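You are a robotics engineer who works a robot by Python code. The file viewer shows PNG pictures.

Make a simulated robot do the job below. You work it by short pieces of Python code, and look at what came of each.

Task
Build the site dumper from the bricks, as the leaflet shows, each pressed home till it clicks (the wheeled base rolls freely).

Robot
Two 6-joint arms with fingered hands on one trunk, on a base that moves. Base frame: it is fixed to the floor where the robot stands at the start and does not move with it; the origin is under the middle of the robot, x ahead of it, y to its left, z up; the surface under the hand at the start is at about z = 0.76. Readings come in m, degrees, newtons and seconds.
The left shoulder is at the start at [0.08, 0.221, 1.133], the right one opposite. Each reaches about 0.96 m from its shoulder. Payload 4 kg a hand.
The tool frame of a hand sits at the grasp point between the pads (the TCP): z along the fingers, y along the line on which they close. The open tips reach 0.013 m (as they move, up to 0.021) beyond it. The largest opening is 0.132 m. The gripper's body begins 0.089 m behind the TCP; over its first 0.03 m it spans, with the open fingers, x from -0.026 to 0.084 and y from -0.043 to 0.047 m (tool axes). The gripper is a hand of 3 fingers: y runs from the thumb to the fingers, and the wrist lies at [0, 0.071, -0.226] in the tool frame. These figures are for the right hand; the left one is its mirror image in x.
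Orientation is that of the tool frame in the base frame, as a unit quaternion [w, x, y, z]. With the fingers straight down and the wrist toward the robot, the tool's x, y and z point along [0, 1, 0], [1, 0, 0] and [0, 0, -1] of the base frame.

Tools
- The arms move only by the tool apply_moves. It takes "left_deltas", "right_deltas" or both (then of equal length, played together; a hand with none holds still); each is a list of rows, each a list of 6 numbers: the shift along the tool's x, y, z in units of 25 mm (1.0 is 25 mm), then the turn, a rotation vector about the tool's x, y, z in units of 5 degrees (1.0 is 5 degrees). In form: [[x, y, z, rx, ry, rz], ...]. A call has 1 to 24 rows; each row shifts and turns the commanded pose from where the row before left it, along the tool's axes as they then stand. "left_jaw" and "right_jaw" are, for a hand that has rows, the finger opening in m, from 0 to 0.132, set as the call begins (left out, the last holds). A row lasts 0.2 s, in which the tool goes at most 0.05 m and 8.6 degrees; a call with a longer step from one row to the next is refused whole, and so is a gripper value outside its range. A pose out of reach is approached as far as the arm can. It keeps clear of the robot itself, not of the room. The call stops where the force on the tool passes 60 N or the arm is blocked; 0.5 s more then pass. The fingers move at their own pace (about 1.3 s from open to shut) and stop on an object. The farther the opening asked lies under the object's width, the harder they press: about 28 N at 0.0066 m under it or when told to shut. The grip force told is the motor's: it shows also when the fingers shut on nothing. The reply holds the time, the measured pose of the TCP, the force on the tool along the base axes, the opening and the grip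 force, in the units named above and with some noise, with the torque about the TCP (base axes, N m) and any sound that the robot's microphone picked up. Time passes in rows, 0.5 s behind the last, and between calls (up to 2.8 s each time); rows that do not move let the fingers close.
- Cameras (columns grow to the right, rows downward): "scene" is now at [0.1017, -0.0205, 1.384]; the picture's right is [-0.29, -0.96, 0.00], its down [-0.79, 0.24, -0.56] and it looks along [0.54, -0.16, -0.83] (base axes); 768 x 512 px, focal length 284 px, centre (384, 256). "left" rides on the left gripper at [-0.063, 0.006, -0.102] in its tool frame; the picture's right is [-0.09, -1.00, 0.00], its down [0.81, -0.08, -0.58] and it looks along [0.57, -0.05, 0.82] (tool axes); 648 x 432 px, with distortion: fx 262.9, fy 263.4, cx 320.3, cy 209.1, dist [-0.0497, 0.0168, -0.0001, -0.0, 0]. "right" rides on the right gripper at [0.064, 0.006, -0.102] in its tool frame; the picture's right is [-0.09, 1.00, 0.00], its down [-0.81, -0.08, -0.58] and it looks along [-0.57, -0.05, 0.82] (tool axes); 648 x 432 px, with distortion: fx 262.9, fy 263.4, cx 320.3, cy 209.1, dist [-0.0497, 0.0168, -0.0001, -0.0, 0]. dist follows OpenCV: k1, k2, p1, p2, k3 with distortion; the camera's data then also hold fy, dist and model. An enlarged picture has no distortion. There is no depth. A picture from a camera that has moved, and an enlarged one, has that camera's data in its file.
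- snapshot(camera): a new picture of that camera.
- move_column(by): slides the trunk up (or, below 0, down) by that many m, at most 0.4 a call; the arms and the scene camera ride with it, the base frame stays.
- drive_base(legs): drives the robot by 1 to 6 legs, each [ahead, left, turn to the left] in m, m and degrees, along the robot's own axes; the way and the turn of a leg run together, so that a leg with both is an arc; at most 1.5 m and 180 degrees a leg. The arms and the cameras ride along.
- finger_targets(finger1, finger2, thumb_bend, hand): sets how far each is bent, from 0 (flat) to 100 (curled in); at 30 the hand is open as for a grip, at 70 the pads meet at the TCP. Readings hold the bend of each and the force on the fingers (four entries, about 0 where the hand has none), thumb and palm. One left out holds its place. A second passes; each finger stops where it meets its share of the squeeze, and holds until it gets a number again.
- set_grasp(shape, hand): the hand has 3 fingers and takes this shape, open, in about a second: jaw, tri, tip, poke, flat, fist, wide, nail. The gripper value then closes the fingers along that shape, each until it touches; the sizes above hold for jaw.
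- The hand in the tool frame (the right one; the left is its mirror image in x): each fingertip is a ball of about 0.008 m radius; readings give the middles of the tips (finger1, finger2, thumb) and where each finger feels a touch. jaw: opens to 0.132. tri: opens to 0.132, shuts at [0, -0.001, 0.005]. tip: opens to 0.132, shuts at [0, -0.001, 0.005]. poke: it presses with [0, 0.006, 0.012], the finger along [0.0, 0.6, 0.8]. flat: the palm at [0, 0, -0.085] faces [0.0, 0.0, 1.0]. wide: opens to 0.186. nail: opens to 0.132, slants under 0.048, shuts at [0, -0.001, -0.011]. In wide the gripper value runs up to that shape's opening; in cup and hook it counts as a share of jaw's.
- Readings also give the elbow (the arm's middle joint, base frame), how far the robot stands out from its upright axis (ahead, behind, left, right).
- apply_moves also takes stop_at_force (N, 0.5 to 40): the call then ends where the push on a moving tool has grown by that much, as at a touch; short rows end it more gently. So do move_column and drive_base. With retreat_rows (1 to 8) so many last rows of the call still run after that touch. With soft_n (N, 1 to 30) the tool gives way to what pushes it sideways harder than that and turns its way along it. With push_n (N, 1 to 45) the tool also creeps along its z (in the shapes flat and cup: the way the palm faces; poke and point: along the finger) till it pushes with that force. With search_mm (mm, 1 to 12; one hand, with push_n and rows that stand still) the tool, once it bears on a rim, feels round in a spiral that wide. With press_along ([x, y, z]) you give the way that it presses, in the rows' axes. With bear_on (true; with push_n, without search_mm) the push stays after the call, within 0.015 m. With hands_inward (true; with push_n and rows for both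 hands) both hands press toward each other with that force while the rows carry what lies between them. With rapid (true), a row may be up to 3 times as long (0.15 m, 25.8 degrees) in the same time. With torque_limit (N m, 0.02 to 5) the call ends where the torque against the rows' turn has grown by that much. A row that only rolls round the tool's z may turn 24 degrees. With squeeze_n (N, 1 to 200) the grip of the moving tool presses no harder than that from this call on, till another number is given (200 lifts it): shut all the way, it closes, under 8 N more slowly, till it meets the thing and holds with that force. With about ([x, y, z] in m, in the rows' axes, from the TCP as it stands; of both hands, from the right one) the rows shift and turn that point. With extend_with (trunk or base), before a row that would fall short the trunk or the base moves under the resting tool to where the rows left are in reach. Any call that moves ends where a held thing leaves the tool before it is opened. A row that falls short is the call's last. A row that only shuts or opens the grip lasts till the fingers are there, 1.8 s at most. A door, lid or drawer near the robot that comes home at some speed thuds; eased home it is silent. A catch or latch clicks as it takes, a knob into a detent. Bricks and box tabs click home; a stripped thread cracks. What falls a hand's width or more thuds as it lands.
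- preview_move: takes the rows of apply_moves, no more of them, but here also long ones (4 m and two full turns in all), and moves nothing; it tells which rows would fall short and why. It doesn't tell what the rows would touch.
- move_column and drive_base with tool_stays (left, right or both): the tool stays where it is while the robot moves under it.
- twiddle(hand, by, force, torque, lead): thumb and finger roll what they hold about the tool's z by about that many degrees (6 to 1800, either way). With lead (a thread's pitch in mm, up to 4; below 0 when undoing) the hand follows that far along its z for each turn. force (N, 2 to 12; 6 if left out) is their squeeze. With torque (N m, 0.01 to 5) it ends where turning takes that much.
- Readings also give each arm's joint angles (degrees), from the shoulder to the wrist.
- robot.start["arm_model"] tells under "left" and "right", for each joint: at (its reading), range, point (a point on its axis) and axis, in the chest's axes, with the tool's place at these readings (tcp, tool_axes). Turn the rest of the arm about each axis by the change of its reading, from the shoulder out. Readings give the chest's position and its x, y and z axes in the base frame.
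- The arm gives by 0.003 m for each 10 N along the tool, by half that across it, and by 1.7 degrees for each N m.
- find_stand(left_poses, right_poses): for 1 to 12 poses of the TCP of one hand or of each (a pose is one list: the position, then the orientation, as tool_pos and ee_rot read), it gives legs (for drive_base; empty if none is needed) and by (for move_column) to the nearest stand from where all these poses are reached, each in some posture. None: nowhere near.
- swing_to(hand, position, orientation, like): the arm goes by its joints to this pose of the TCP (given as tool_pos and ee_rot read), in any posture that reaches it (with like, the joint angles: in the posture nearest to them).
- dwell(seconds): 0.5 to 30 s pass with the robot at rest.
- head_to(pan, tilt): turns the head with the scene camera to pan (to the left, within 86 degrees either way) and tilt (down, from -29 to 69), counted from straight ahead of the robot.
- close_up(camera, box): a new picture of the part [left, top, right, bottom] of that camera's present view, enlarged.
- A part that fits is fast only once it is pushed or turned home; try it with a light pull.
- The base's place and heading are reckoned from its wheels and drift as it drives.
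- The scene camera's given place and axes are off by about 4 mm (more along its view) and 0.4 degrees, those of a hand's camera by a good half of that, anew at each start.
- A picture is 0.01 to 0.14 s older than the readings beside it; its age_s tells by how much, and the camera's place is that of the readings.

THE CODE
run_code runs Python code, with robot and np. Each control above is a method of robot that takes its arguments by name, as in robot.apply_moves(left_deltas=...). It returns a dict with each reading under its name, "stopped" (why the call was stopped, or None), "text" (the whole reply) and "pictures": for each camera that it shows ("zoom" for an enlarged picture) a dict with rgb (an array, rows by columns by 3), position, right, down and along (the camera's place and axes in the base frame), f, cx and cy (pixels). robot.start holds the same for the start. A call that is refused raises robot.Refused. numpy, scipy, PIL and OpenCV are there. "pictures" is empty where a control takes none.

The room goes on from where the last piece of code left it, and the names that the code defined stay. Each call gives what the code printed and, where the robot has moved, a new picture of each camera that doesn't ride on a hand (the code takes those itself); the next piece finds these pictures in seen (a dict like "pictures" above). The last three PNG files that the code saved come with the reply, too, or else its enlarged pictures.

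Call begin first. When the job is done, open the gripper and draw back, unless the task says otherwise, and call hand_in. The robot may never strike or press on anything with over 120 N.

Request:
begin()

```text
The code runs in /workdir/runs/start0.
clock: 0.0
left_tool_pos: [0.2819, 0.4278, 0.5903]
left_ee_rot: [-0.004, 0.685, 0.685, 0.248]
left_contact_force: [0.0, -0.3, 0.2]
left_moment: [-0.02, 0.01, -0.01]
left_grip_width: 0.1319
left_grasp_force: 0.2
left_shape: jaw
left_bend: [30.0, 30.0, 30.0]
left_finger forces: [0.1, 0.0, 0.1, 0.0, 0.0, 0.1]
left_fingertips: [[-0.0123, 0.0735, 0.0047], [0.0119, 0.074, 0.005], [0.0001, -0.0748, 0.0032]]
left_joint angles: [33.2, -23.2, 0.0, 126.0, -27.9, -108.6, -33.7]
left_elbow: [-0.014, 0.161, 0.7735]
right_tool_pos: [0.2628, -0.2156, 1.1891]
right_ee_rot: [-0.001, 0.707, 0.707, 0.0]
right_contact_force: [-0.4, 0.3, 1.7]
right_moment: [0.0, 0.05, 0.0]
right_grip_width: 0.1319
right_grasp_force: 0.0
right_shape: jaw
right_bend: [30.0, 30.0, 30.0]
right_finger forces: [0.1, 0.0, 0.0, 0.1, 0.0, 0.1]
right_fingertips: [[0.0116, 0.0744, 0.005], [-0.0115, 0.0737, 0.0047], [-0.0002, -0.0751, 0.0037]]
right_joint angles: [-1.2, 78.2, 0.0, 129.1, -0.8, 112.8, 0.6]
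right_elbow: [0.4533, -0.2129, 1.0919]
trunk travel left (down, up): [-0.386, 0.454]
robot x, y, heading: [0.0003, -0.0003, -0.0]
stands out: [0.526, 0.29, 0.447, 0.294]
chest position: [0.0027, -0.0002, 1.1328]
chest axes: [[1.0, 0.0, -0.0018], [0.0, 1.0, -0.0001], [0.0018, 0.0001, 1.0]]
head pan, tilt: [-16.6, 55.6]
at 0 s; pictures: scene
```

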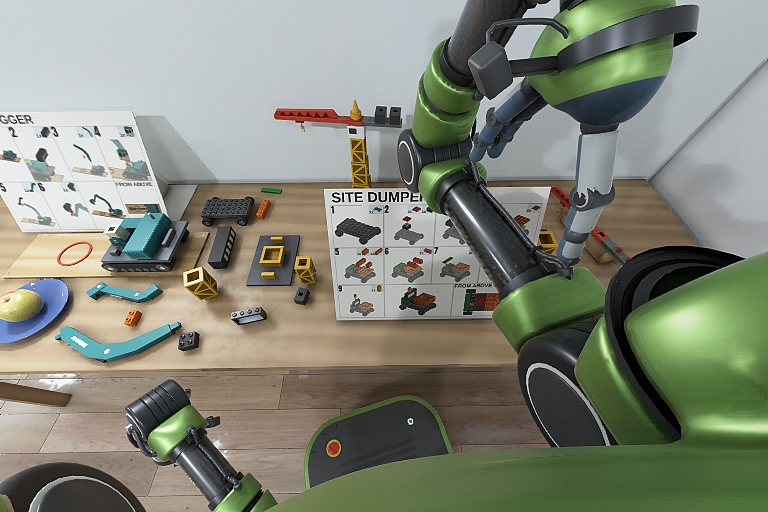

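```python
from PIL import Image
import json
print(robot.start.keys())
print(robot.start['arm_model'])
r=robot.close_up(camera='scene', box=[320,180,560,330])
print(r['text'])
z=r['pictures']['zoom']; print({k:(v if k!='rgb' else v.shape) for k,v in z.items()})
Image.fromarray(z['rgb']).save('a.png')
r=robot.close_up(camera='scene', box=[150,170,350,360])
Image.fromarray(r['pictures']['zoom']['rgb']).save('b.png')
r=robot.snapshot(camera='right')
Image.fromarray(r['pictures']['right']['rgb']).save('c.png')
```

```text
dict_keys(['stopped', 'text', 'clock', 'left_tool_pos', 'left_ee_rot', 'left_contact_force', 'left_moment', 'left_grip_width', 'left_grasp_force', 'left_shape', 'left_bend', 'left_finger forces', 'left_fingertips', 'left_joint angles', 'left_elbow', 'right_tool_pos', 'right_ee_rot', 'right_contact_force', 'right_moment', 'right_grip_width', 'right_grasp_force', 'right_shape', 'right_bend', 'right_finger forces', 'right_fingertips', 'right_joint angles', 'right_elbow', 'trunk travel left (down, up)', 'robot x, y, heading', 'stands out', 'chest position', 'chest axes', 'head pan, tilt', 'pictures', 'arm_model'])
{'left': {'at': [33.19, -23.23, 0.0, 126.02, -27.89, -108.58, -33.65], 'range': [[-107.0, 107.0], [-66.0, 124.0], [0.0, 0.0], [2.0, 147.0], [-164.0, 164.0], [-115.0, 115.0], [-172.0, 172.0]], 'point': [[0.0778, 0.2207, 0.1039], [0.078, 0.2207, 0.0003], [0.041, 0.1964, -0.1032], [-0.016, 0.1589, -0.3594], [0.0804, 0.2219, -0.372], [0.2701, 0.3461, -0.3202], [0.2459, 0.3672, -0.3824]], 'axis': [[-0.0018, -0.0001, 1.0], [0.5474, -0.8369, 0.0009], [0.0, 0.0, 0.0], [0.5474, -0.8369, 0.0009], [-0.8157, -0.5338, -0.2229], [0.5713, -0.6829, -0.4553], [0.346, -0.3026, 0.8881]], 'slides': [False, False, False, False, False, False, False], 'tcp': [0.2796, 0.428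, -0.5418], 'tool_axes': [[-0.0631, 0.9369, 0.3438], [0.9395, -0.0604, 0.3372], [0.3367, 0.3443, -0.8764]]}, 'right': {'at': [-1.17, 78.17, 0.0, 129.12, -0.81, 112.75, 0.59], 'range': [[-107.0, 107.0], [-66.0, 124.0], [0.0, 0.0], [2.0, 147.0], [-164.0, 164.0], [-115.0, 115.0], [-172.0, 172.0]], 'point': [[0.0778, -0.221, 0.1039], [0.078, -0.2209, 0.0003], [0.1881, -0.2187, -0.0226], [0.4528, -0.2133, -0.0388], [0.4361, -0.2136, 0.0758], [0.3291, -0.2158, 0.2823], [0.2843, -0.2158, 0.2286]], 'axis': [[0.0018, 0.0001, -1.0], [0.0204, -0.9998, -0.0001], [0.0, 0.0, 0.0], [0.0204, -0.9998, -0.0001], [-0.46, -0.0095, 0.8879], [0.0078, -0.9999, -0.0066], [-0.6409, 0.0, -0.7677]], 'slides': [False, False, False, False, False, False, False], 'tcp': [0.259, -0.2158, 0.0565], 'tool_axes': [[0.0, 1.0, 0.0], [1.0, 0.0, 0.0025], [0.0025, 0.0, -1.0]]}}
3.20 times; it has an f, cx and cy of its own
{'position': array([ 0.1017, -0.0205,  1.384 ]), 'right': array([-2.852e-01, -9.585e-01,  6.000e-04]), 'down': array([-0.7915,  0.2351, -0.5642]), 'along': array([ 0.5406, -0.1614, -0.8257]), 'f': 908.3, 'cx': 204.8, 'cy': 259.2, 'age_s': 0.087, 'rgb': (512, 768, 3)}
at 0 s; pictures: a.png, b.png, c.png
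```

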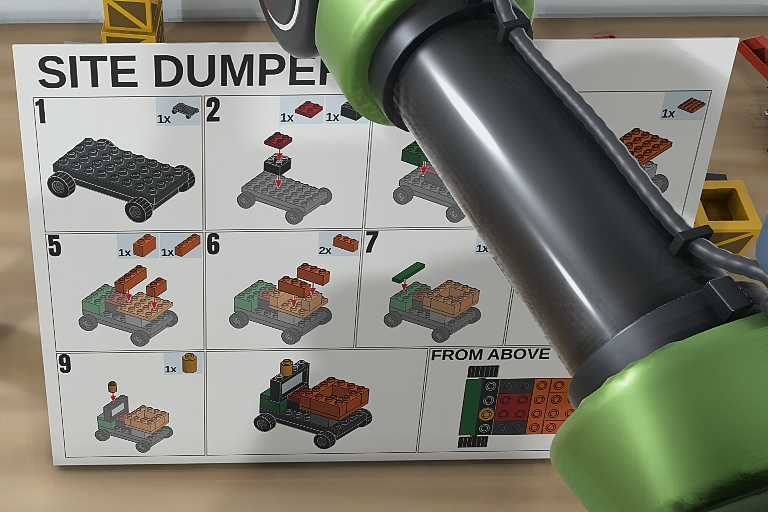

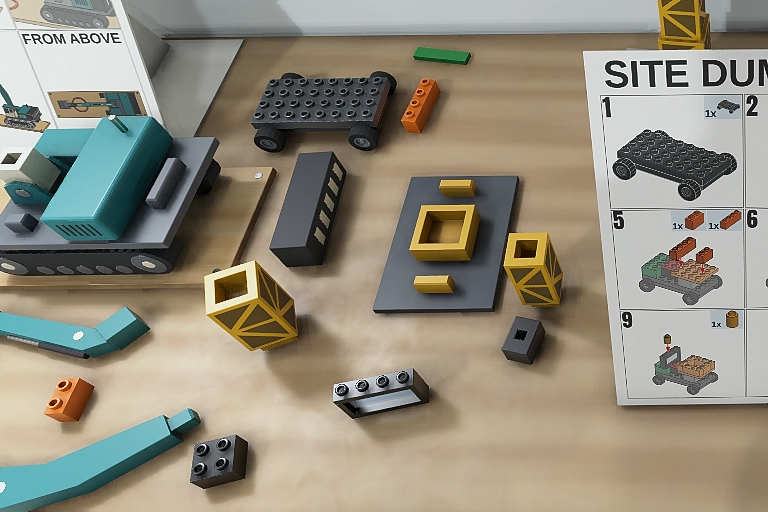

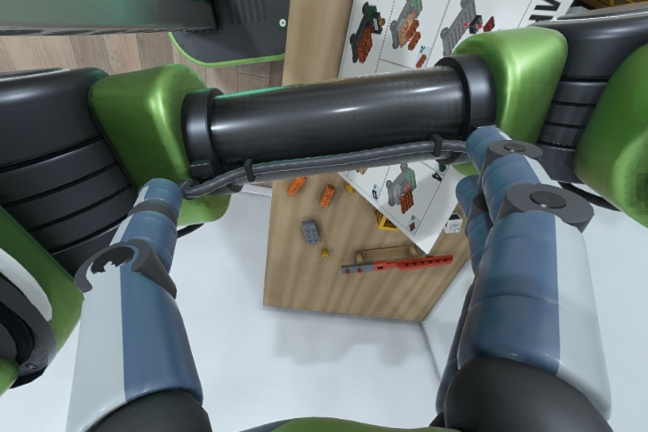

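```python
import cv2, time
from scipy.spatial.transform import Rotation as Rot
np.set_printoptions(precision=4, suppress=True, linewidth=160)
def save(p,name): Image.fromarray(p['rgb']).save(name)
def ray(p,u,v):
    if 'dist' in p and p['dist'] is not None and np.any(p['dist']):
        K=np.array([[p['f'],0,p['cx']],[0,p.get('fy',p['f']),p['cy']],[0,0,1.]])
        x,y=cv2.undistortPoints(np.array([[[u,v]]],float),K,np.array(p['dist'],float))[0,0]
    else:
        x=(u-p['cx'])/p['f']; y=(v-p['cy'])/p.get('fy',p['f'])
    d=np.array(p['along'])+x*np.array(p['right'])+y*np.array(p['down'])
    return np.array(p['position'],float),d/np.linalg.norm(d)
def hit(p,u,v,z):
    o,d=ray(p,u,v); return o+d*(z-o[2])/d[2]
def proj(p,X):
    X=np.atleast_2d(np.array(X,float))-np.array(p['position'])
    c=np.stack([X@np.array(p['right']),X@np.array(p['down']),X@np.array(p['along'])],1)
    x=c[:,0]/c[:,2]; y=c[:,1]/c[:,2]
    if 'dist' in p and p['dist'] is not None and np.any(p['dist']):
        k1,k2,p1,p2,k3=p['dist']; r2=x*x+y*y; s=1+k1*r2+k2*r2**2+k3*r2**3
        x,y=x*s+2*p1*x*y+p2*(r2+2*x*x), y*s+p1*(r2+2*y*y)+2*p2*x*y
    return np.stack([p['cx']+p['f']*x,p['cy']+p.get('fy',p['f'])*y],1)
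def tri(*obs):
    A=np.zeros((3,3));b=np.zeros(3)
    for p,u,v in obs:
        o,d=ray(p,u,v);M=np.eye(3)-np.outer(d,d);A+=M;b+=M@o
    X=np.linalg.solve(A,b)
    res=[np.linalg.norm(np.cross(X-ray(p,u,v)[0],ray(p,u,v)[1])) for p,u,v in obs]
    return X,res
s0=robot.start['pictures']['scene']
for uv in [(384,370),(0,372),(650,178),(200,183),(228,210),(335,320),(325,188)]:
    print(uv,hit(s0,*uv,0.76))
r=robot.head_to(pan=35,tilt=50); print(r['text'])
sL=robot.snapshot(camera='scene')['pictures']['scene']; save(sL,'a.png')
r=robot.head_to(pan=-55,tilt=50)
sR=robot.snapshot(camera='scene')['pictures']['scene']; save(sR,'b.png')
r=robot.snapshot(camera='left'); save(r['pictures']['left'],'c.png'); print({k:v for k,v in r['pictures']['left'].items() if k!='rgb'})
r=robot.head_to(pan=0,tilt=55)
```

```text
(384, 370) [ 0.2337 -0.0602  0.76  ]
(0, 372) [0.4576 0.7065 0.76  ]
(650, 178) [ 0.5588 -1.0676  0.76  ]
(200, 183) [0.9531 0.3456 0.76  ]
(228, 210) [0.8031 0.2576 0.76  ]
(335, 320) [0.371  0.0169 0.76  ]
(325, 188) [ 0.8151 -0.0372  0.76  ]
clock: 1.6
left_tool_pos: [0.2817, 0.4281, 0.5901]
left_ee_rot: [-0.004, 0.685, 0.685, 0.247]
left_contact_force: [-0.1, 0.2, -0.2]
left_moment: [0.0, 0.03, -0.03]
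left_grip_width: 0.1319
left_grasp_force: 0.1
left_shape: jaw
left_bend: [30.0, 30.0, 30.0]
left_finger forces: [0.0, 0.1, 0.0, 0.2, 0.0, 0.1]
left_fingertips: [[-0.0123, 0.0735, 0.0047], [0.0119, 0.074, 0.005], [0.0001, -0.0748, 0.0032]]
left_joint angles: [33.2, -23.2, 0.0, 126.0, -27.9, -108.6, -33.7]
left_elbow: [-0.0145, 0.1565, 0.7745]
right_tool_pos: [0.2631, -0.2151, 1.1887]
right_ee_rot: [-0.001, 0.707, 0.707, 0.0]
right_contact_force: [0.2, 1.0, 0.5]
right_moment: [-0.03, -0.01, 0.0]
right_grip_width: 0.1319
right_grasp_force: 0.1
right_shape: jaw
right_bend: [30.0, 30.0, 30.0]
right_finger forces: [0.0, 0.0, 0.0, 0.1, 0.0, 0.1]
right_fingertips: [[0.0116, 0.0744, 0.005], [-0.0115, 0.0737, 0.0047], [-0.0002, -0.0751, 0.0037]]
right_joint angles: [-1.3, 78.1, 0.0, 129.1, -0.9, 112.8, 0.6]
right_elbow: [0.4545, -0.2151, 1.0904]
trunk travel left (down, up): [-0.386, 0.454]
robot x, y, heading: [0.0003, -0.0003, -0.0]
stands out: [0.526, 0.29, 0.448, 0.294]
chest position: [0.0027, -0.0001, 1.1328]
chest axes: [[1.0, 0.0, -0.0018], [0.0, 1.0, -0.0001], [0.0018, 0.0001, 1.0]]
head pan, tilt: [35.1, 50.0]
{'position': array([0.2577, 0.3328, 0.6599]), 'right': array([-0.9314, -0.0265, -0.3629]), 'down': array([-0.3124,  0.5697,  0.7602]), 'along': array([ 0.1866,  0.8215, -0.5389]), 'f': 262.9, 'cx': 320.3, 'cy': 209.1, 'fy': 263.4, 'dist': array([-0.0497,  0.0168, -0.0001, -0.    ,  0.    ]), 'model': 'radial', 'age_s': 0.097}
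at 5 s; pictures: scene, a.png, b.png, c.png
```

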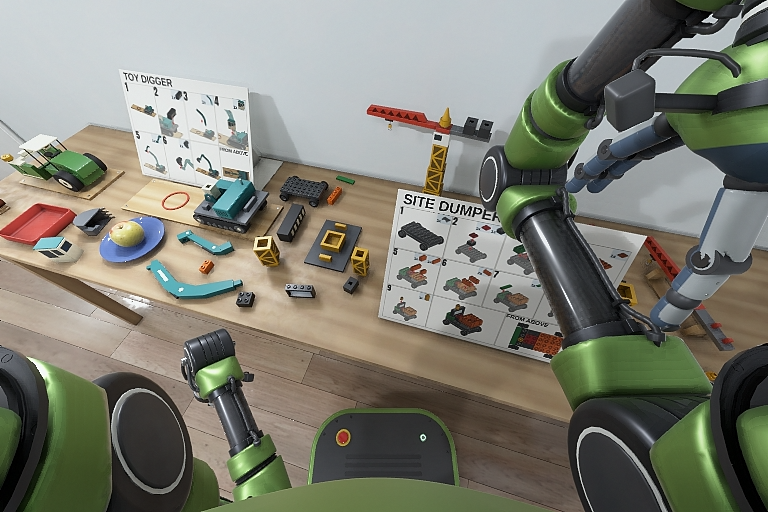

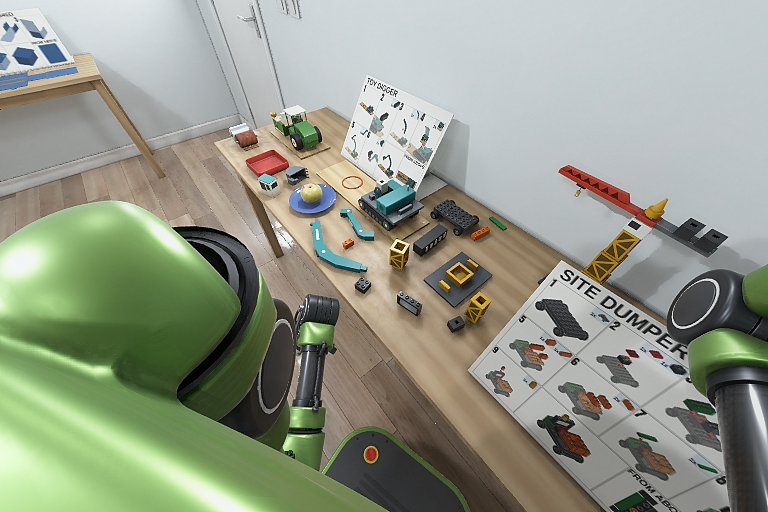

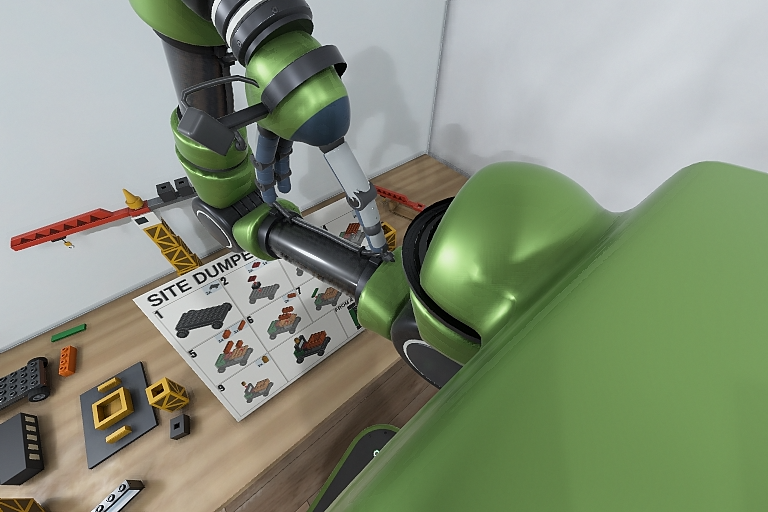

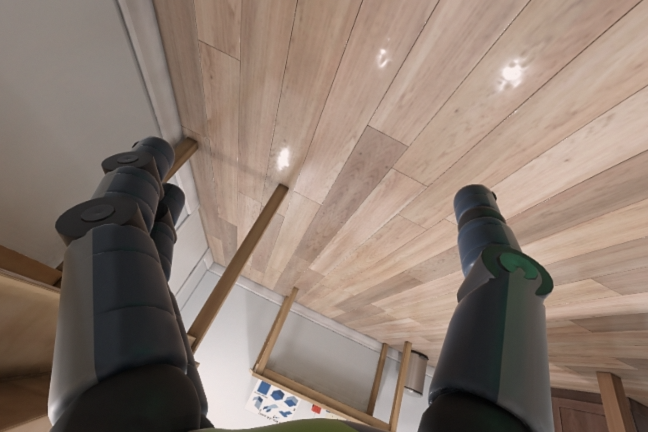

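```python
from scipy.optimize import least_squares
AM=robot.start['arm_model']
ST={'last':robot.start}
def q2R(q): return Rot.from_quat([q[1],q[2],q[3],q[0]]).as_matrix()
def R2q(R):
    q=Rot.from_matrix(R).as_quat(); return [float(q[3]),float(q[0]),float(q[1]),float(q[2])]
def fk_chest(h,q):
    m=AM[h]; R=np.eye(3); t=np.zeros(3); pts=[]
    for i in range(7):
        a=np.array(m['axis'][i],float); p=np.array(m['point'][i],float)
        pts.append(R@p+t)
        if np.linalg.norm(a)<0.5: continue
        Ri=Rot.from_rotvec(a/np.linalg.norm(a)*np.radians(q[i]-m['at'][i])).as_matrix()
        t=t+R@(p-Ri@p); R=R@Ri
    return R@np.array(m['tcp'])+t, R@np.array(m['tool_axes']).T, np.array(pts)
def chest(r=None):
    r=r or ST['last']; return np.array(r['chest position']),np.array(r['chest axes']).T
def fk(h,q,ch=None):
    c,C=ch or chest(); p,R,pts=fk_chest(h,q); return c+C@p,C@R,c+pts@C.T
for h in ['left','right']:
    p,R,pts=fk(h,robot.start[h+'_joint angles']); print(p,robot.start[h+'_tool_pos']); print(R-q2R(robot.start[h+'_ee_rot'])); print(pts)
IDX=[0,1,3,4,5,6]
def ik(h,p,R,q0,ch=None):
    rg=np.array(AM[h]['range'])[IDX]
    def f(x):
        q=np.zeros(7);q[IDX]=x; pp,RR,_=fk(h,q,ch)
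        return np.r_[(pp-p),0.2*Rot.from_matrix(RR@R.T).as_rotvec()]
    x0=np.clip(np.array(q0,float)[IDX],rg[:,0]+.01,rg[:,1]-.01)
    s=least_squares(f,x0,bounds=(rg[:,0],rg[:,1]),x_scale=50,max_nfev=60)
    q=np.zeros(7);q[IDX]=s.x
    return q,np.linalg.norm(s.fun)
def ik_all(h,p,R,ch=None,n=14):
    rg=np.array(AM[h]['range']); out=[]; rs=np.random.RandomState(0)
    for k in range(n):
        q0=rg[:,0]+(rg[:,1]-rg[:,0])*rs.uniform(.1,.9,7)
        q,e=ik(h,np.array(p,float),R,q0,ch)
        if e<1e-3 and not any(np.abs(q-o).max()<2 for o in out): out.append(q)
    return out
def Rdown(yaw):
    # fingers straight down, tool y along heading yaw (deg)
    a=np.radians(yaw); y=np.array([np.cos(a),np.sin(a),0]); z=np.array([0,0,-1.]); return np.stack([np.cross(y,z),y,z],1)
print(Rdown(0))
t=time.time()
for yaw in range(0,360,45):
    print(yaw,[np.round(q).astype(int).tolist() for q in ik_all('right',[0.5,-0.22,0.78],Rdown(yaw),n=8)])
print(time.time()-t)
```

```text
[0.2814 0.4278 0.5904] [0.2819, 0.4278, 0.5903]
[[-0.0005 -0.0002  0.0006]
 [ 0.0006  0.0008 -0.0014]
 [-0.0017  0.0008 -0.0003]]
[[ 0.0807  0.2205  1.2365]
 [ 0.0807  0.2205  1.1329]
 [ 0.0436  0.1962  1.0295]
 [-0.0138  0.1588  0.7734]
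 [ 0.0826  0.2218  0.7606]
 [ 0.2724  0.346   0.8121]
 [ 0.248   0.3671  0.7499]]
[ 0.262  -0.2159  1.189 ] [0.2628, -0.2156, 1.1891]
[[-0.0005  0.      0.0032]
 [ 0.      0.0005 -0.0017]
 [-0.0017  0.0032 -0.    ]]
[[ 0.0807 -0.2212  1.2366]
 [ 0.0807 -0.2211  1.133 ]
 [ 0.1908 -0.2188  1.1099]
 [ 0.4554 -0.2133  1.0934]
 [ 0.4389 -0.2136  1.208 ]
 [ 0.3323 -0.2158  1.4147]
 [ 0.2874 -0.2159  1.361 ]]
[[-0.  1.  0.]
 [ 1.  0.  0.]
 [ 0.  0. -1.]]
0 []
45 []
90 []
135 [[-8, 12, 0, 126, 147, 108, 34], [-8, 12, 0, 126, -33, -108, -146]]
180 []
225 [[8, 12, 0, 126, -147, 108, -34], [8, 12, 0, 126, 33, -108, 146]]
270 []
315 []
4.832024812698364
at 5 s; pictures: none, as the robot has not moved
```

```python
def upd(r):
    if 'left_tool_pos' in r: ST['last']=r
    return r
def brief(r,hs=('left','right')):
    s=f"t={r.get('clock')} stopped={r.get('stopped')}"
    for h in hs:
        s+=f"\n {h}: p={np.array(r[h+'_tool_pos'])} q={np.array(r[h+'_ee_rot'])} F={np.array(r[h+'_contact_force'])} M={np.array(r[h+'_moment'])} w={r[h+'_grip_width']} gf={r[h+'_grasp_force']} J={r[h+'_joint angles']}"
    ex=[l for l in r['text'].split('\n') if not l.startswith(('left_','right_','clock','trunk travel','robot x','stands out','chest','head pan'))]
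    if ex: s+='\n  >> '+' | '.join(ex)
    print(s)
r=upd(robot.drive_base(legs=[[-0.15,0,0]])); brief(r)
r=upd(robot.move_column(by=0.3)); brief(r); print(r['robot x, y, heading'],r['chest position'])
r=upd(robot.head_to(pan=-16,tilt=50))
```

```text
t=7.1 stopped=None
 left: p=[0.1275 0.4281 0.5905] q=[-0.004  0.683  0.687  0.248] F=[ 0.6 -0.4  0.2] M=[-0.01 -0.04 -0.03] w=0.1319 gf=0.0 J=[33.3, -23.2, 0.0, 126.0, -27.9, -108.6, -33.7]
 right: p=[ 0.1109 -0.2147  1.1886] q=[0.    0.706 0.709 0.   ] F=[-0.2 -0.3 -0.3] M=[-0.03  0.01  0.01] w=0.1319 gf=0.0 J=[-1.2, 78.2, 0.0, 129.1, -0.8, 112.7, 0.6]
t=11.4 stopped=None
 left: p=[0.128  0.429  0.8887] q=[-0.005  0.683  0.687  0.246] F=[-0.4 -0.8 -0.3] M=[ 0.01  0.02 -0.04] w=0.1319 gf=0.0 J=[33.2, -23.3, 0.0, 126.0, -27.9, -108.5, -33.6]
 right: p=[ 0.111  -0.2148  1.488 ] q=[0.    0.706 0.709 0.   ] F=[-0.5 -0.2 -0.1] M=[ 0.    0.02 -0.03] w=0.1319 gf=0.1 J=[-1.2, 78.1, 0.0, 129.3, -0.8, 112.6, 0.6]
[-0.1498, 0.0008, 0.3] [-0.1505, -0.0005, 1.4329]
at 13 s; pictures: scene
```

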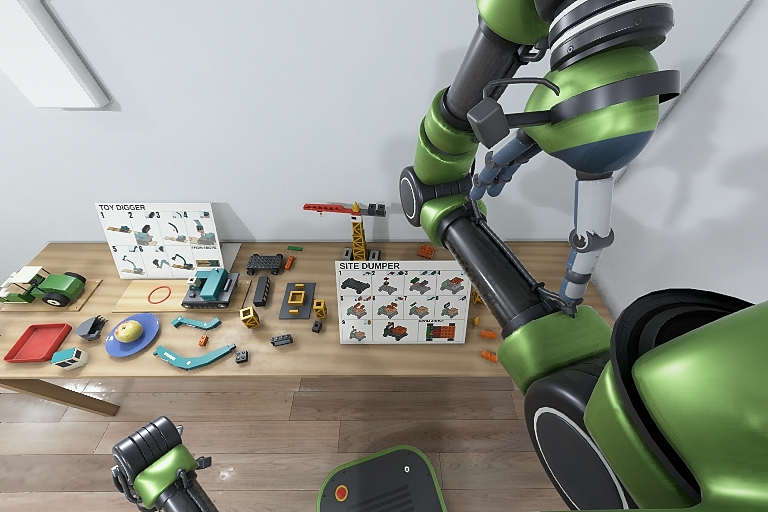

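```python
WT=np.array([0,0.071,-0.226])
def geom(h):
    m=AM[h]; P=np.array(m['point']); Rt=np.array(m['tool_axes']).T
    return Rt.T@(P[5]-np.array(m['tcp'])), Rt.T@np.array(m['axis'][6])
print(geom('left'),geom('right'))
def rodr(a,ang):
    a=a/np.linalg.norm(a); K=np.array([[0,-a[2],a[1]],[a[2],0,-a[0]],[-a[1],a[0],0]]); return np.eye(3)+np.sin(ang)*K+(1-np.cos(ang))*K@K
def sp1(a,p,q):
    p=p-a*(a@p); q=q-a*(a@q); return np.arctan2(a@np.cross(p,q),p@q)
def wrap(x): return (x+180)%360-180
def ika(h,p,R,ch=None,lim=True):
    c,C=ch or chest(); m=AM[h]; P=np.array(m['point']); A=[np.array(a)/max(np.linalg.norm(a),1e-9) for a in m['axis']]; at=np.array(m['at']); rg=np.array(m['range'])
    p=C.T@(np.array(p,float)-c); R=C.T@R; Rt=np.array(m['tool_axes']).T
    W=p+R@(Rt.T@(P[5]-np.array(m['tcp']))); S=P[1]; out=[]
    u=P[3]-S; v=P[5]-P[3]; a=A[3]; u=u-a*(a@u); v=v-a*(a@v); d=np.linalg.norm(W-S)
    cs=(d*d-u@u-v@v)/(2*np.linalg.norm(u)*np.linalg.norm(v))
    if abs(cs)>1: return []
    b0=sp1(a,u,v)
    for sg in (1,-1):
        t3=sg*np.arccos(cs)-b0; R3=rodr(a,t3); w=u+R3@v
        fw=np.cross(A[0],A[1]); 
        for s1 in (1,-1):
            t0=sp1(A[0],s1*fw,W-S); R0=rodr(A[0],t0); t1=sp1(A[1],w,R0.T@(W-S)); Ra=R0@rodr(A[1],t1)@R3
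            Rw=Ra.T@R@Rt.T; e=Rw@A[6]
            c5=np.clip(A[4]@e,-1,1); b5=sp1(A[5],A[4],A[6])
            for s5 in (1,-1):
                t5=s5*np.arccos(c5)-b5; R5=rodr(A[5],t5); t4=sp1(A[4],R5@A[6],e); R4=rodr(A[4],t4)
                R6=(R4@R5).T@Rw; t6=sp1(A[6],A[5],R6@A[5])
                q=wrap(at+np.degrees([t0,t1,0,t3,t4,t5,t6])); q[2]=0
                if (not lim) or (np.all(q>=rg[:,0]-1e-6) and np.all(q<=rg[:,1]+1e-6)): out.append(q)
    return out
def margin(h,q):
    rg=np.array(AM[h]['range']); return float(np.min(np.minimum(q-rg[:,0],rg[:,1]-q)[IDX]))
for h in ['left','right']:
    r=ST['last']; print(np.round(ika(h,r[h+'_tool_pos'],q2R(r[h+'_ee_rot'])),1), r[h+'_joint angles'])
for H in (1.13,1.28,1.43,1.55):
  for x in (0.4,0.55,0.7):
    ch=(np.array([0,0,H]),np.eye(3)); s=''
    for yaw in range(0,360,15):
        so=ika('right',[x,-0.15,0.78],Rdown(yaw),ch)
        s+= ('%3d'%max(margin('right',q) for q in so) if so else '  .')+' '
    print(H,x,s)
print('        ',' '.join('%3d'%y for y in range(0,360,15)))
r=robot.close_up(camera='scene', box=[330,255,480,355]); save(r['pictures']['zoom'],'a.png')
```

```text
(array([ 0.0001,  0.0707, -0.2256]), array([-0.    ,  0.6428, -0.766 ])) (array([ 0.    ,  0.0707, -0.2256]), array([ 0.    , -0.6428,  0.7661]))
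[[  33.1  -22.9    0.   125.6  152.1  108.6  146.4]
 [  33.1  -22.9    0.   125.6  -27.9 -108.6  -33.6]] [33.3, -23.4, 0.0, 126.0, -27.9, -108.5, -33.7]
[[ -1.3  78.    0.  129.   -0.9 113.    0.6]] [-1.2, 78.2, 0.0, 129.2, -0.8, 112.6, 0.6]
1.13 0.4   .   .   .   .   .   .   .   .   .   .   3   3   1   .   2   3   1   .   .   .   .   .   .   . 
1.13 0.55   .   .   .   .   .   .   .   .   0   6  11  10   .   .   9  12   7   1   .   .   .   .   .   . 
1.13 0.7   .   .   .   .   .   .   0   7  14  20  25  12   .   0  13  24  19  13   6   .   .   .   .   . 
1.28 0.4   .   .   .   .   .   .   .   1  10  19  20  19   7   .  13  19  21  16   7   .   .   .   .   . 
1.28 0.55   .   .   .   .   .   .   0   9  17  25  33  18   1   .  15  31  27  18  10   1   .   .   .   . 
1.28 0.7   .   .   .   .   .  12  17  23  30  38  34  18   0   2  20  37  37  29  22  16  12   .   .   . 
1.43 0.4   .   .   .   .   .   3  11  20  29  39  44  35  13   .  21  41  45  36  26  16   8   1   .   . 
1.43 0.55   .   .   1   3   7  13  20  28  37  46  46  27   5   2  24  43  47  38  29  21  14   8   4   1 
1.43 0.7   .   .   .   .   .   .   .   .   .   .  28  31   4   8  34  27   .   .   .   .   .   .   .   . 
1.55 0.4  11  11  11  14  17  22  28  36  45  55  57  49  22   .  33  56  58  52  42  33  26  20  16  13 
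1.55 0.55   .   .   .   .   .   .   .   .  29  38  43  44  13   8  41  44  39  31  13   .   .   .   .   . 
1.55 0.7   .   .   .   .   .   .   .   .   .   .   .   .   .   .   .   .   .   .   .   .   .   .   .   . 
           0  15  30  45  60  75  90 105 120 135 150 165 180 195 210 225 240 255 270 285 300 315 330 345
at 13 s; pictures: a.png
```

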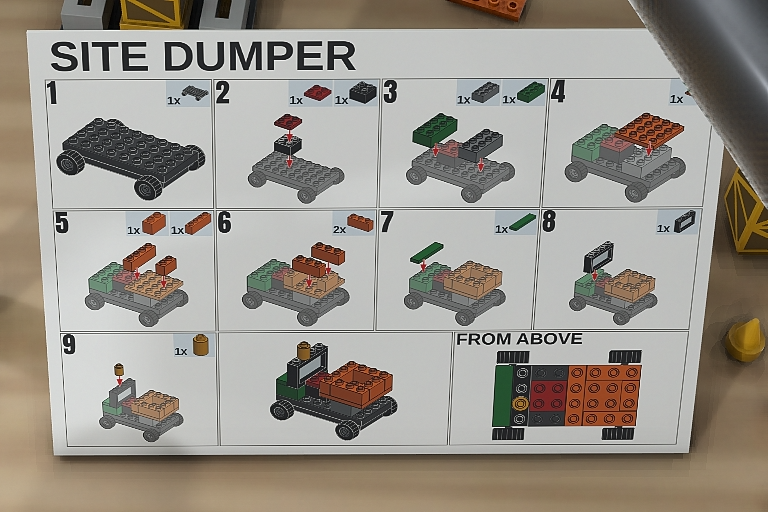

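```python
def sols(h,p,R):
    return sorted(ika(h,p,R),key=lambda q:-margin(h,q))
p=[0.18,-0.55,1.2]
for yaw in (90,105,120,135):
    print(yaw,np.round(sols('right',p,Rdown(yaw))))
p=[0.18,-0.55,1.15]; R=Rdown(105)
print(np.round(sols('right',p,R)))
```

```text
90 []
105 []
120 []
135 []
[[  48.   19.    0.  133.  161.  114.   13.]
 [  48.   19.    0.  133.  -19. -114. -167.]]
at 13 s; pictures: none, as the robot has not moved
```

```python
for p in ([0.05,-0.6,1.05],[0.1,-0.7,1.05],[0.15,-0.65,1.0],[0.0,-0.65,0.95]):
  for yaw in (60,75,90,105):
    print(p,yaw,np.round(sols('right',p,Rdown(yaw))).tolist())
sc=seen['scene']
for uv in [(610,376),(565,241),(300,376),(50,241),(488,334),(488,356),(425,252),(340,343),(465,343)]:
    print(uv,hit(sc,*uv,0.76))
```

```text
[0.05, -0.6, 1.05] 60 [[64.0, 7.0, 0.0, 127.0, 146.0, 106.0, 38.0], [64.0, 7.0, 0.0, 127.0, -34.0, -106.0, -142.0]]
[0.05, -0.6, 1.05] 75 [[66.0, 5.0, 0.0, 130.0, -24.0, -100.0, -153.0], [66.0, 5.0, 0.0, 130.0, 156.0, 100.0, 27.0]]
[0.05, -0.6, 1.05] 90 [[69.0, 4.0, 0.0, 131.0, -14.0, -97.0, -165.0]]
[0.05, -0.6, 1.05] 105 []
[0.1, -0.7, 1.05] 60 [[64.0, 21.0, 0.0, 106.0, 147.0, 101.0, 42.0], [64.0, 21.0, 0.0, 106.0, -33.0, -101.0, -138.0]]
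[0.1, -0.7, 1.05] 75 [[65.0, 20.0, 0.0, 109.0, -24.0, -95.0, -150.0], [65.0, 20.0, 0.0, 109.0, 156.0, 95.0, 30.0]]
[0.1, -0.7, 1.05] 90 [[67.0, 18.0, 0.0, 111.0, -14.0, -91.0, -163.0]]
[0.1, -0.7, 1.05] 105 []
[0.15, -0.65, 1.0] 60 [[55.0, 15.0, 0.0, 106.0, 144.0, 99.0, 52.0], [55.0, 15.0, 0.0, 106.0, -36.0, -99.0, -128.0]]
[0.15, -0.65, 1.0] 75 [[57.0, 13.0, 0.0, 109.0, -29.0, -93.0, -140.0], [57.0, 13.0, 0.0, 109.0, 151.0, 93.0, 40.0]]
[0.15, -0.65, 1.0] 90 [[58.0, 12.0, 0.0, 111.0, -20.0, -87.0, -154.0], [58.0, 12.0, 0.0, 111.0, 160.0, 87.0, 26.0]]
[0.15, -0.65, 1.0] 105 [[61.0, 11.0, 0.0, 112.0, -9.0, -84.0, -168.0]]
[0.0, -0.65, 0.95] 60 [[74.0, 3.0, 0.0, 113.0, -28.0, -86.0, -139.0], [74.0, 3.0, 0.0, 113.0, 152.0, 86.0, 41.0]]
[0.0, -0.65, 0.95] 75 [[76.0, 2.0, 0.0, 115.0, -18.0, -80.0, -154.0], [76.0, 2.0, 0.0, 115.0, 162.0, 80.0, 26.0]]
[0.0, -0.65, 0.95] 90 [[79.0, 1.0, 0.0, 116.0, -7.0, -77.0, -170.0]]
[0.0, -0.65, 0.95] 105 []
(610, 376) [ 0.0342 -0.7865  0.76  ]
(565, 241) [ 0.568  -1.0368  0.76  ]
(300, 376) [0.3007 0.1563 0.76  ]
(50, 241) [1.1932 1.1791 0.76  ]
(488, 334) [ 0.2655 -0.4854  0.76  ]
(488, 356) [ 0.1963 -0.4471  0.76  ]
(425, 252) [ 0.6774 -0.4104  0.76  ]
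(340, 343) [0.3733 0.0156 0.76  ]
(465, 343) [ 0.2576 -0.3939  0.76  ]
at 13 s; pictures: none, as the robot has not moved
```

```python
p=[0.12,-0.58,1.10]; R=Rdown(85)
S=sols('right',p,R); print(np.round(S))
like=[q for q in S if q[5]<0][0]
try:
    r=upd(robot.swing_to(hand='right',position=p,orientation=R2q(R),like=like.tolist())); brief(r)
except robot.Refused as e: print('refused',e)
```

```text
[[  56.   12.    0.  131.  155.  108.   24.]
 [  56.   12.    0.  131.  -25. -108. -156.]]
t=20.8 stopped=None
 left: p=[0.1281 0.4283 0.8901] q=[-0.005  0.683  0.687  0.247] F=[0.  0.1 0. ] M=[ 0.01  0.01 -0.02] w=0.1319 gf=0.1 J=[33.1, -23.1, 0.0, 125.9, -28.0, -108.7, -33.6]
 right: p=[ 0.1188 -0.58    1.0989] q=[-0.001  0.042  0.999 -0.001] F=[-0.1  0.8 -0.6] M=[ 0.    0.   -0.02] w=0.1319 gf=0.1 J=[55.9, 11.9, 0.0, 131.6, -25.5, -108.5, -156.6]
at 21 s; pictures: scene
```

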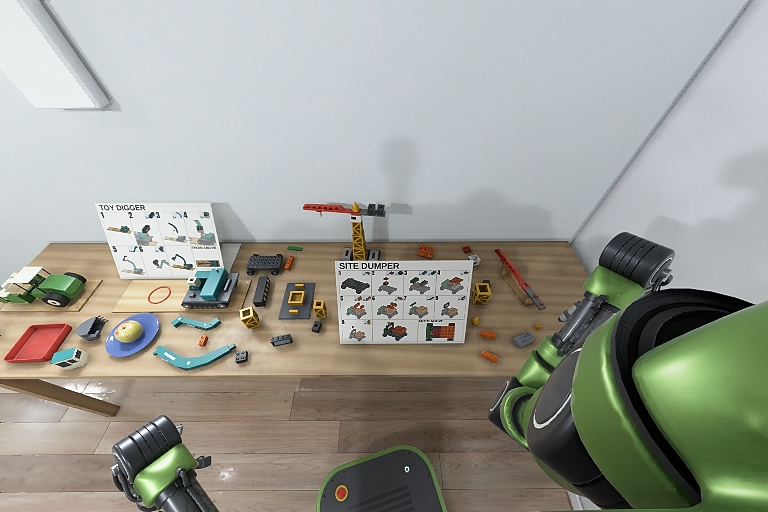

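```python
def zoom(cam,box,name=None):
    p=robot.close_up(camera=cam,box=[float(b) for b in box])['pictures']['zoom']
    if name: save(p,name)
    return p
zA=zoom('scene',[400,230,600,375],'a.png')
zB=zoom('scene',[180,230,380,375],'b.png')
zC=zoom('scene',[0,225,225,375],'c.png')
```

```text
at 21 s; pictures: a.png, b.png, c.png
```

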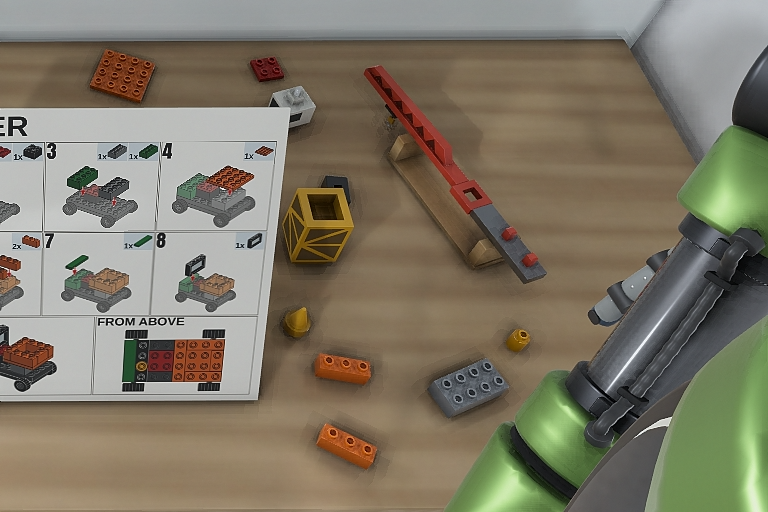

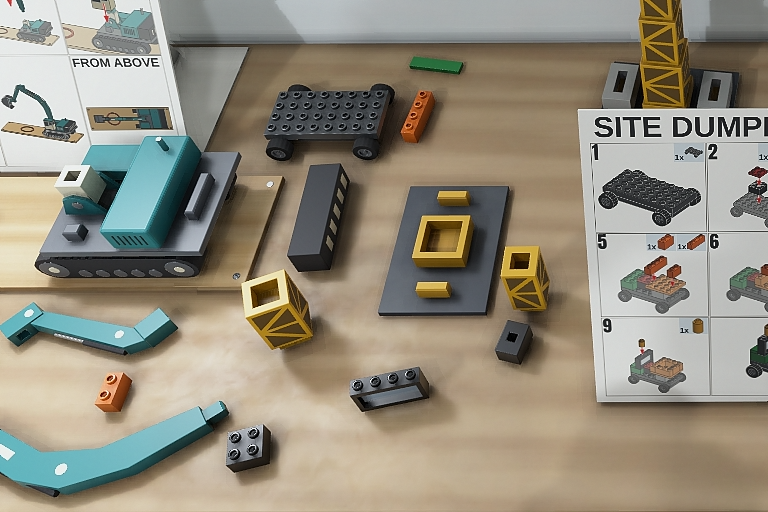

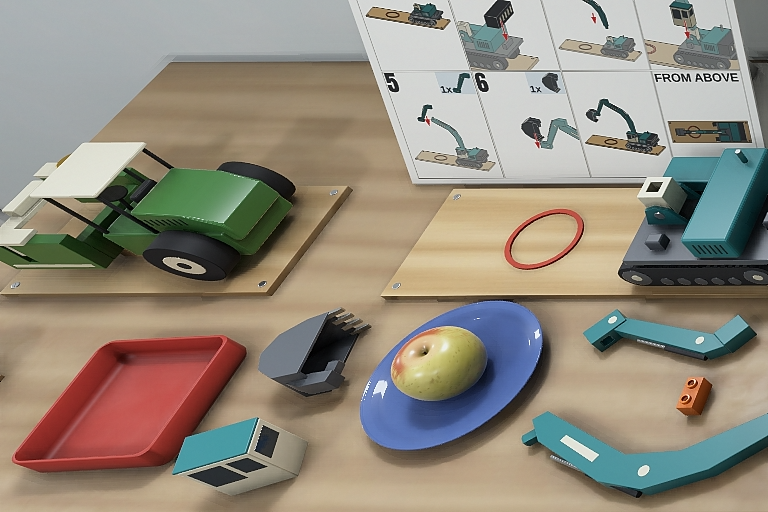

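```python
p=[0.12,0.58,1.10]; R=Rdown(-85)
S=sols('left',p,R); print(np.round(S))
like=[q for q in S if q[5]<0][0]
try:
    r=upd(robot.swing_to(hand='left',position=p,orientation=R2q(R),like=like.tolist())); brief(r)
except robot.Refused as e: print('refused',e)
print(AM['left']['axis'],AM['right']['axis'])
```

```text
[[  55.   12.    0.  131.  -26. -108. -156.]
 [  55.   12.    0.  131.  154.  108.   24.]]
t=24.5 stopped=None
 left: p=[0.1203 0.5796 1.1007] q=[0.    0.999 0.043 0.001] F=[-0.4  1.   0.2] M=[ 0.01 -0.01  0.  ] w=0.1319 gf=0.1 J=[55.5, 12.0, 0.0, 131.4, -25.2, -108.5, -156.4]
 right: p=[ 0.1206 -0.5791  1.1008] q=[-0.001  0.042  0.999 -0.001] F=[0.6 0.3 0.4] M=[-0.01 -0.04  0.03] w=0.1319 gf=0.0 J=[56.0, 11.8, 0.0, 131.7, -25.4, -108.6, -156.6]
[[-0.0018, -0.0001, 1.0], [0.5474, -0.8369, 0.0009], [0.0, 0.0, 0.0], [0.5474, -0.8369, 0.0009], [-0.8157, -0.5338, -0.2229], [0.5713, -0.6829, -0.4553], [0.346, -0.3026, 0.8881]] [[0.0018, 0.0001, -1.0], [0.0204, -0.9998, -0.0001], [0.0, 0.0, 0.0], [0.0204, -0.9998, -0.0001], [-0.46, -0.0095, 0.8879], [0.0078, -0.9999, -0.0066], [-0.6409, 0.0, -0.7677]]
at 24 s; pictures: scene
```

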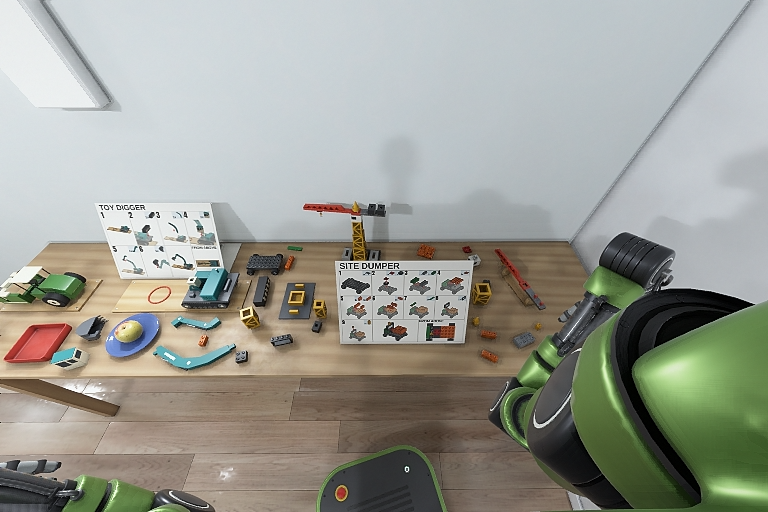

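```python
TH=-15.8
def Rz(d):
    a=np.radians(d); return np.array([[np.cos(a),-np.sin(a),0],[np.sin(a),np.cos(a),0],[0,0,1.]])
def T2B(p): return Rz(TH)@np.array(p,float)
def B2T(p): return Rz(-TH)@np.array(p,float)
def stand():
    x,y,h=ST['last']['robot x, y, heading']; return B2T([x,y,0])[:2],h-TH
def drive_to(u,v,hd=0,**kw):
    x,y,h=ST['last']['robot x, y, heading']; d=Rz(-h)@(T2B([u,v,0])-np.array([x,y,0])); turn=hd+TH-h
    legs=[]
    if abs(turn)>0.4:
        legs.append([0,0,float(turn)]); d=Rz(-turn)@d
    legs.append([float(d[0]),float(d[1]),0])
    r=upd(robot.drive_base(legs=legs,**kw)); print('stand',stand(),r['stopped']); return r
r=drive_to(0.0,-0.09); brief(r)
r=upd(robot.head_to(pan=0,tilt=58))
```

```text
stand (array([-0.0088, -0.0925]), 0.0) None
t=27.7 stopped=None
 left: p=[0.3889 0.3969 1.0995] q=[ 0.001  0.995 -0.097  0.   ] F=[-0.5  0.2  0.6] M=[ 0.   -0.02 -0.04] w=0.1319 gf=0.0 J=[55.4, 12.0, 0.0, 131.4, -25.4, -108.5, -156.5]
 right: p=[ 0.0676 -0.7182  1.1012] q=[ 0.     0.183  0.983 -0.001] F=[-0.1  0.3  0.1] M=[-0.01  0.01  0.01] w=0.1319 gf=0.1 J=[56.0, 11.8, 0.0, 131.7, -25.4, -108.6, -156.7]
at 29 s; pictures: scene
```

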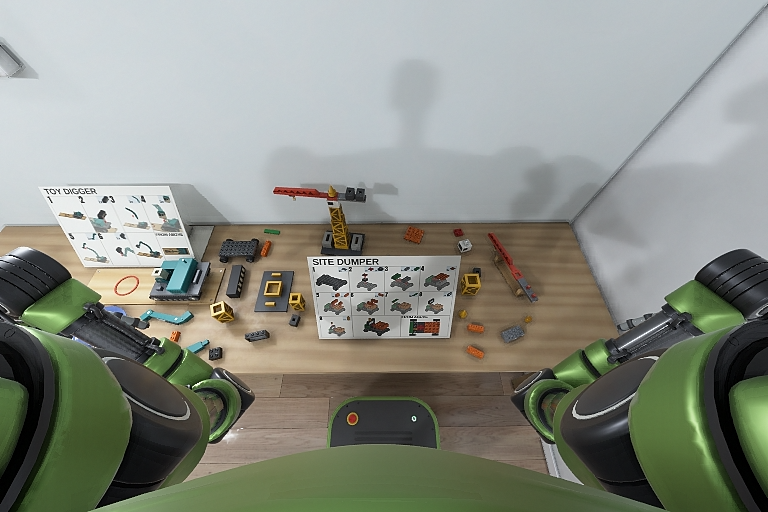

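```python
sc2=seen['scene']
for nm,a,b in [('leaf TL',(325,188),(306,256)),('leaf TR',(551,186),(461,255)),('leaf BL',(335,320),(319,338)),('crane top',(355,99),(331,184)),('jib tip',(275,112),(274,189)),('cweight',(403,110),(365,190)),('digger leaf TR',(133,111),(168,184))]:
    X,res=tri((s0,*a),(sc2,*b)); print(nm,B2T(X),np.round(res,4))
def pose(h,r=None):
    r=r or ST['last']; return np.array(r[h+'_tool_pos'],float),q2R(r[h+'_ee_rot'])
def rows_between(p0,R0,p1,R1,step=0.04,astep=7.0,n=None):
    rv=Rot.from_matrix(R0.T@R1).as_rotvec(); ang=np.degrees(np.linalg.norm(rv))
    n=n or max(1,int(np.ceil(max(np.linalg.norm(p1-p0)/step,ang/astep))))
    rows=[];R=R0.copy();poses=[]
    for i in range(n):
        d=R.T@((p1-p0)/n); rows.append(list(map(float,np.r_[d/0.025,np.degrees(rv/n)/5]))); R=R@Rot.from_rotvec(rv/n).as_matrix(); poses.append((p0+(p1-p0)*(i+1)/n,R.copy()))
    return rows,poses
def check_path(h,poses,q=None,ch=None):
    q=np.array(q if q is not None else ST['last'][h+'_joint angles'],float); mm=999
    for i,(p,R) in enumerate(poses):
        S=ika(h,p,R,ch)
        if not S: return False,f'no ik at {i}/{len(poses)} after {np.round(q)}',q
        s=min(S,key=lambda s:np.abs(s-q).max())
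        if np.abs(s-q).max()>45: return False,f'jump at {i}/{len(poses)} {np.round(q)}->{np.round(s)}',q
        q=s; mm=min(mm,margin(h,q))
    return True,mm,q
def move(h,wps,step=0.04,astep=7.0,jaw=None,force=False,quiet=False,**kw):
    # wps: list of (p,R) in base frame
    p0,R0=pose(h); rows=[];poses=[]
    for p1,R1 in wps:
        p1=np.array(p1,float); R1=R0 if R1 is None else R1
        a,b=rows_between(p0,R0,p1,R1,step,astep); rows+=a; poses+=b; p0,R0=p1,R1
    ok,info,q=check_path(h,poses)
    if not ok and not force: raise RuntimeError('path: '+info)
    for i in range(0,len(rows),24):
        a={h+'_deltas':rows[i:i+24]}
        if jaw is not None and i==0: a[h+'_jaw']=jaw
        r=upd(robot.apply_moves(**a,**kw))
        if r['stopped']: break
    if not quiet or r['stopped']: tb(r,h)
    return r
def tb(r,h):
    p,R=pose(h,r); y=B2T(R[:,1]); zz=B2T(R[:,2])
    ex=[l for l in r['text'].split('\n') if not l.startswith(('left_','right_','clock','trunk travel','robot x','stands out','chest','head pan'))]
    print(f"t={r['clock']} {h} T={B2T(p)} yaw={np.degrees(np.arctan2(y[1],y[0]))%360:.1f} z={np.round(zz,3)} F={np.round(B2T(r[h+'_contact_force']),1)} M={np.round(B2T(r[h+'_moment']),2)} w={r[h+'_grip_width']} gf={r[h+'_grasp_force']} J={np.round(r[h+'_joint angles']).astype(int).tolist()} ch={r['chest position'][2]}"+(f" STOP={r['stopped']}" if r['stopped'] else '')+(' >> '+' | '.join(ex) if ex else ''))
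def RT(yaw): return Rdown(yaw+TH)
def mv(h,*wps,**kw):
    # wps: (u,v,z,yaw) in table frame
    return move(h,[(T2B(w[:3]),(RT(w[3]) if np.isscalar(w[3]) else w[3]) if len(w)>3 else None) for w in wps],**kw)
def snap(cam,name=None,rot=False):
    p=robot.snapshot(camera=cam)['pictures'][cam]
    if name: Image.fromarray(p['rgb'][::-1,::-1] if rot else p['rgb']).save(name)
    return p
tb(ST['last'],'left');tb(ST['last'],'right')
```

```text
leaf TL [0.497  0.1134 1.0304] [0.0043 0.0043]
leaf TR [ 0.5011 -0.3031  1.0268] [0.002 0.002]
leaf BL [0.3543 0.1185 0.756 ] [0.0006 0.0006]
crane top [0.7248 0.0635 1.0726] [0.0021 0.0021]
jib tip [0.7421 0.2495 1.0357] [0.0021 0.0021]
cweight [ 0.7187 -0.0387  1.0524] [0.0038 0.0038]
digger leaf TR [0.7873 0.6101 1.0153] [0.0042 0.0042]
t=28.9 left T=[0.2672 0.4881 1.0994] yaw=274.7 z=[ 0.  0. -1.] F=[-1.   0.5  0.4] M=[-0.03  0.    0.05] w=0.1319 gf=0.1 J=[55, 12, 0, 131, -25, -108, -156] ch=1.4332
t=28.9 right T=[ 0.2619 -0.6715  1.0998] yaw=84.8 z=[-0.002 -0.002 -1.   ] F=[-0.1  1.   0. ] M=[-0.02 -0.02  0.01] w=0.1319 gf=0.2 J=[56, 12, 0, 132, -25, -109, -157] ch=1.4332
at 29 s; pictures: none, as the robot has not moved
```

```python
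r=drive_to(-0.12,0.15)
r=mv('right',(0.22,-0.25,1.08,130),(0.24,-0.10,1.03,115))
p=snap('right','a.png',rot=True)
```

```text
stand (array([-0.1191,  0.1505]), 0.3000000000000007) None
Traceback (most recent call last):
  File "code13", line 3, in <module>
    r=mv('right',(0.22,-0.25,1.08,130),(0.24,-0.10,1.03,115))
  File "code12", line 45, in mv
    return move(h,[(T2B(w[:3]),(RT(w[3]) if np.isscalar(w[3]) else w[3]) if len(w)>3 else None) for w in wps],**kw)
  File "code12", line 30, in move
    if not ok and not force: raise RuntimeError('path: '+info)
                             ^^^^^^^^^^^^^^^^^^^^^^^^^^^^^^^^^
RuntimeError: path: no ik at 7/11 after [  31.   -4.    0.  147.  -13. -104. -168.]
at 32 s; pictures: scene
```

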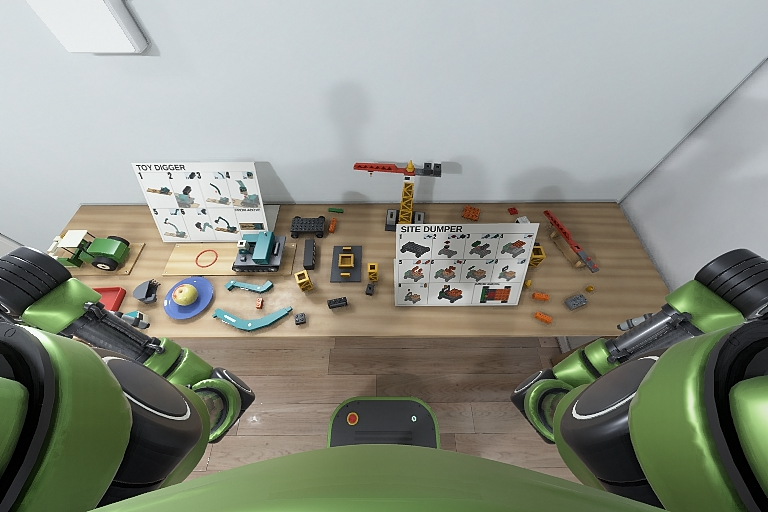

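```python
r=upd(robot.move_column(by=0.10))
r=mv('right',(0.24,-0.36,1.08,110),(0.26,-0.10,1.03,125))
p=snap('right','a.png',rot=True)
```

```text
t=37.1 right T=[ 0.2565 -0.1021  1.0286] yaw=125.0 z=[-0.004 -0.002 -1.   ] F=[ 1.2 -0.5  0.8] M=[-0.01 -0.02  0.04] w=0.1319 gf=0.1 J=[-5, -18, 0, 129, -34, -89, -126] ch=1.5324 >> right joints allow a turn about the tool's z of: [40.0, -40.0]
at 37 s; pictures: scene, a.png
```

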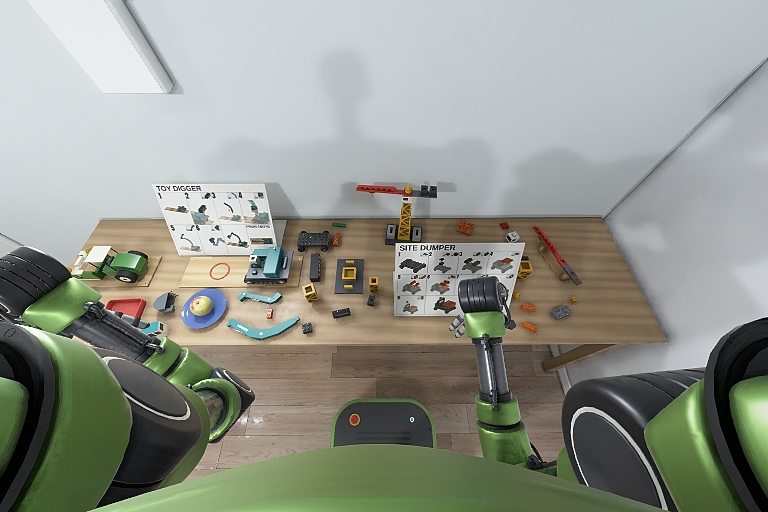

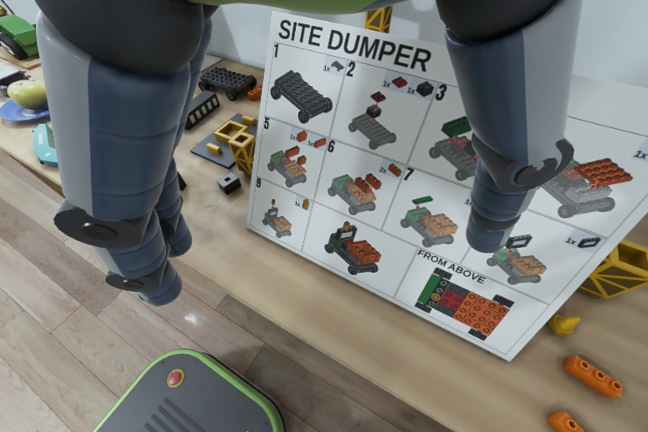

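```python
r=mv('right',(0.27,-0.10,1.0,93))
p=snap('right')
BL=np.array([0.3543,0.1185,0.76]);TL=np.array([0.499,0.115,1.029]);TR=np.array([0.499,-0.303,1.029])
def LP(a,b): return T2B(TL+(TR-TL)*a+(BL-TL)*b)
def zoom_at(cam,X,half,name=None,rot=False,p=None):
    p=p or snap(cam); H,W=p['rgb'].shape[:2]
    u,v=proj(p,X)[0]; hw=half*1.5
    u=min(max(u,hw),W-hw); v=min(max(v,half),H-half)
    z=zoom(cam,[u-hw,v-half,u+hw,v+half])
    if name: Image.fromarray(z['rgb'][::-1,::-1] if rot else z['rgb']).save(name)
    return z
zoom_at('right',LP(0.38,0.27),45,'a.png',True);zoom_at('right',LP(0.62,0.27),45,'b.png',True);zoom_at('right',LP(0.78,0.85),42,'c.png',True)
```

```text
t=38.8 right T=[ 0.2722 -0.0976  0.9999] yaw=93.3 z=[ 0.003 -0.004 -1.   ] F=[-0.2  0.  -0.1] M=[ 0.    0.03 -0.04] w=0.1319 gf=0.1 J=[-7, -10, 0, 118, -42, -106, -98] ch=1.5324 >> right joints allow a turn about the tool's z of: [10.0, -70.0]
at 39 s; pictures: scene, a.png, b.png, c.png
```

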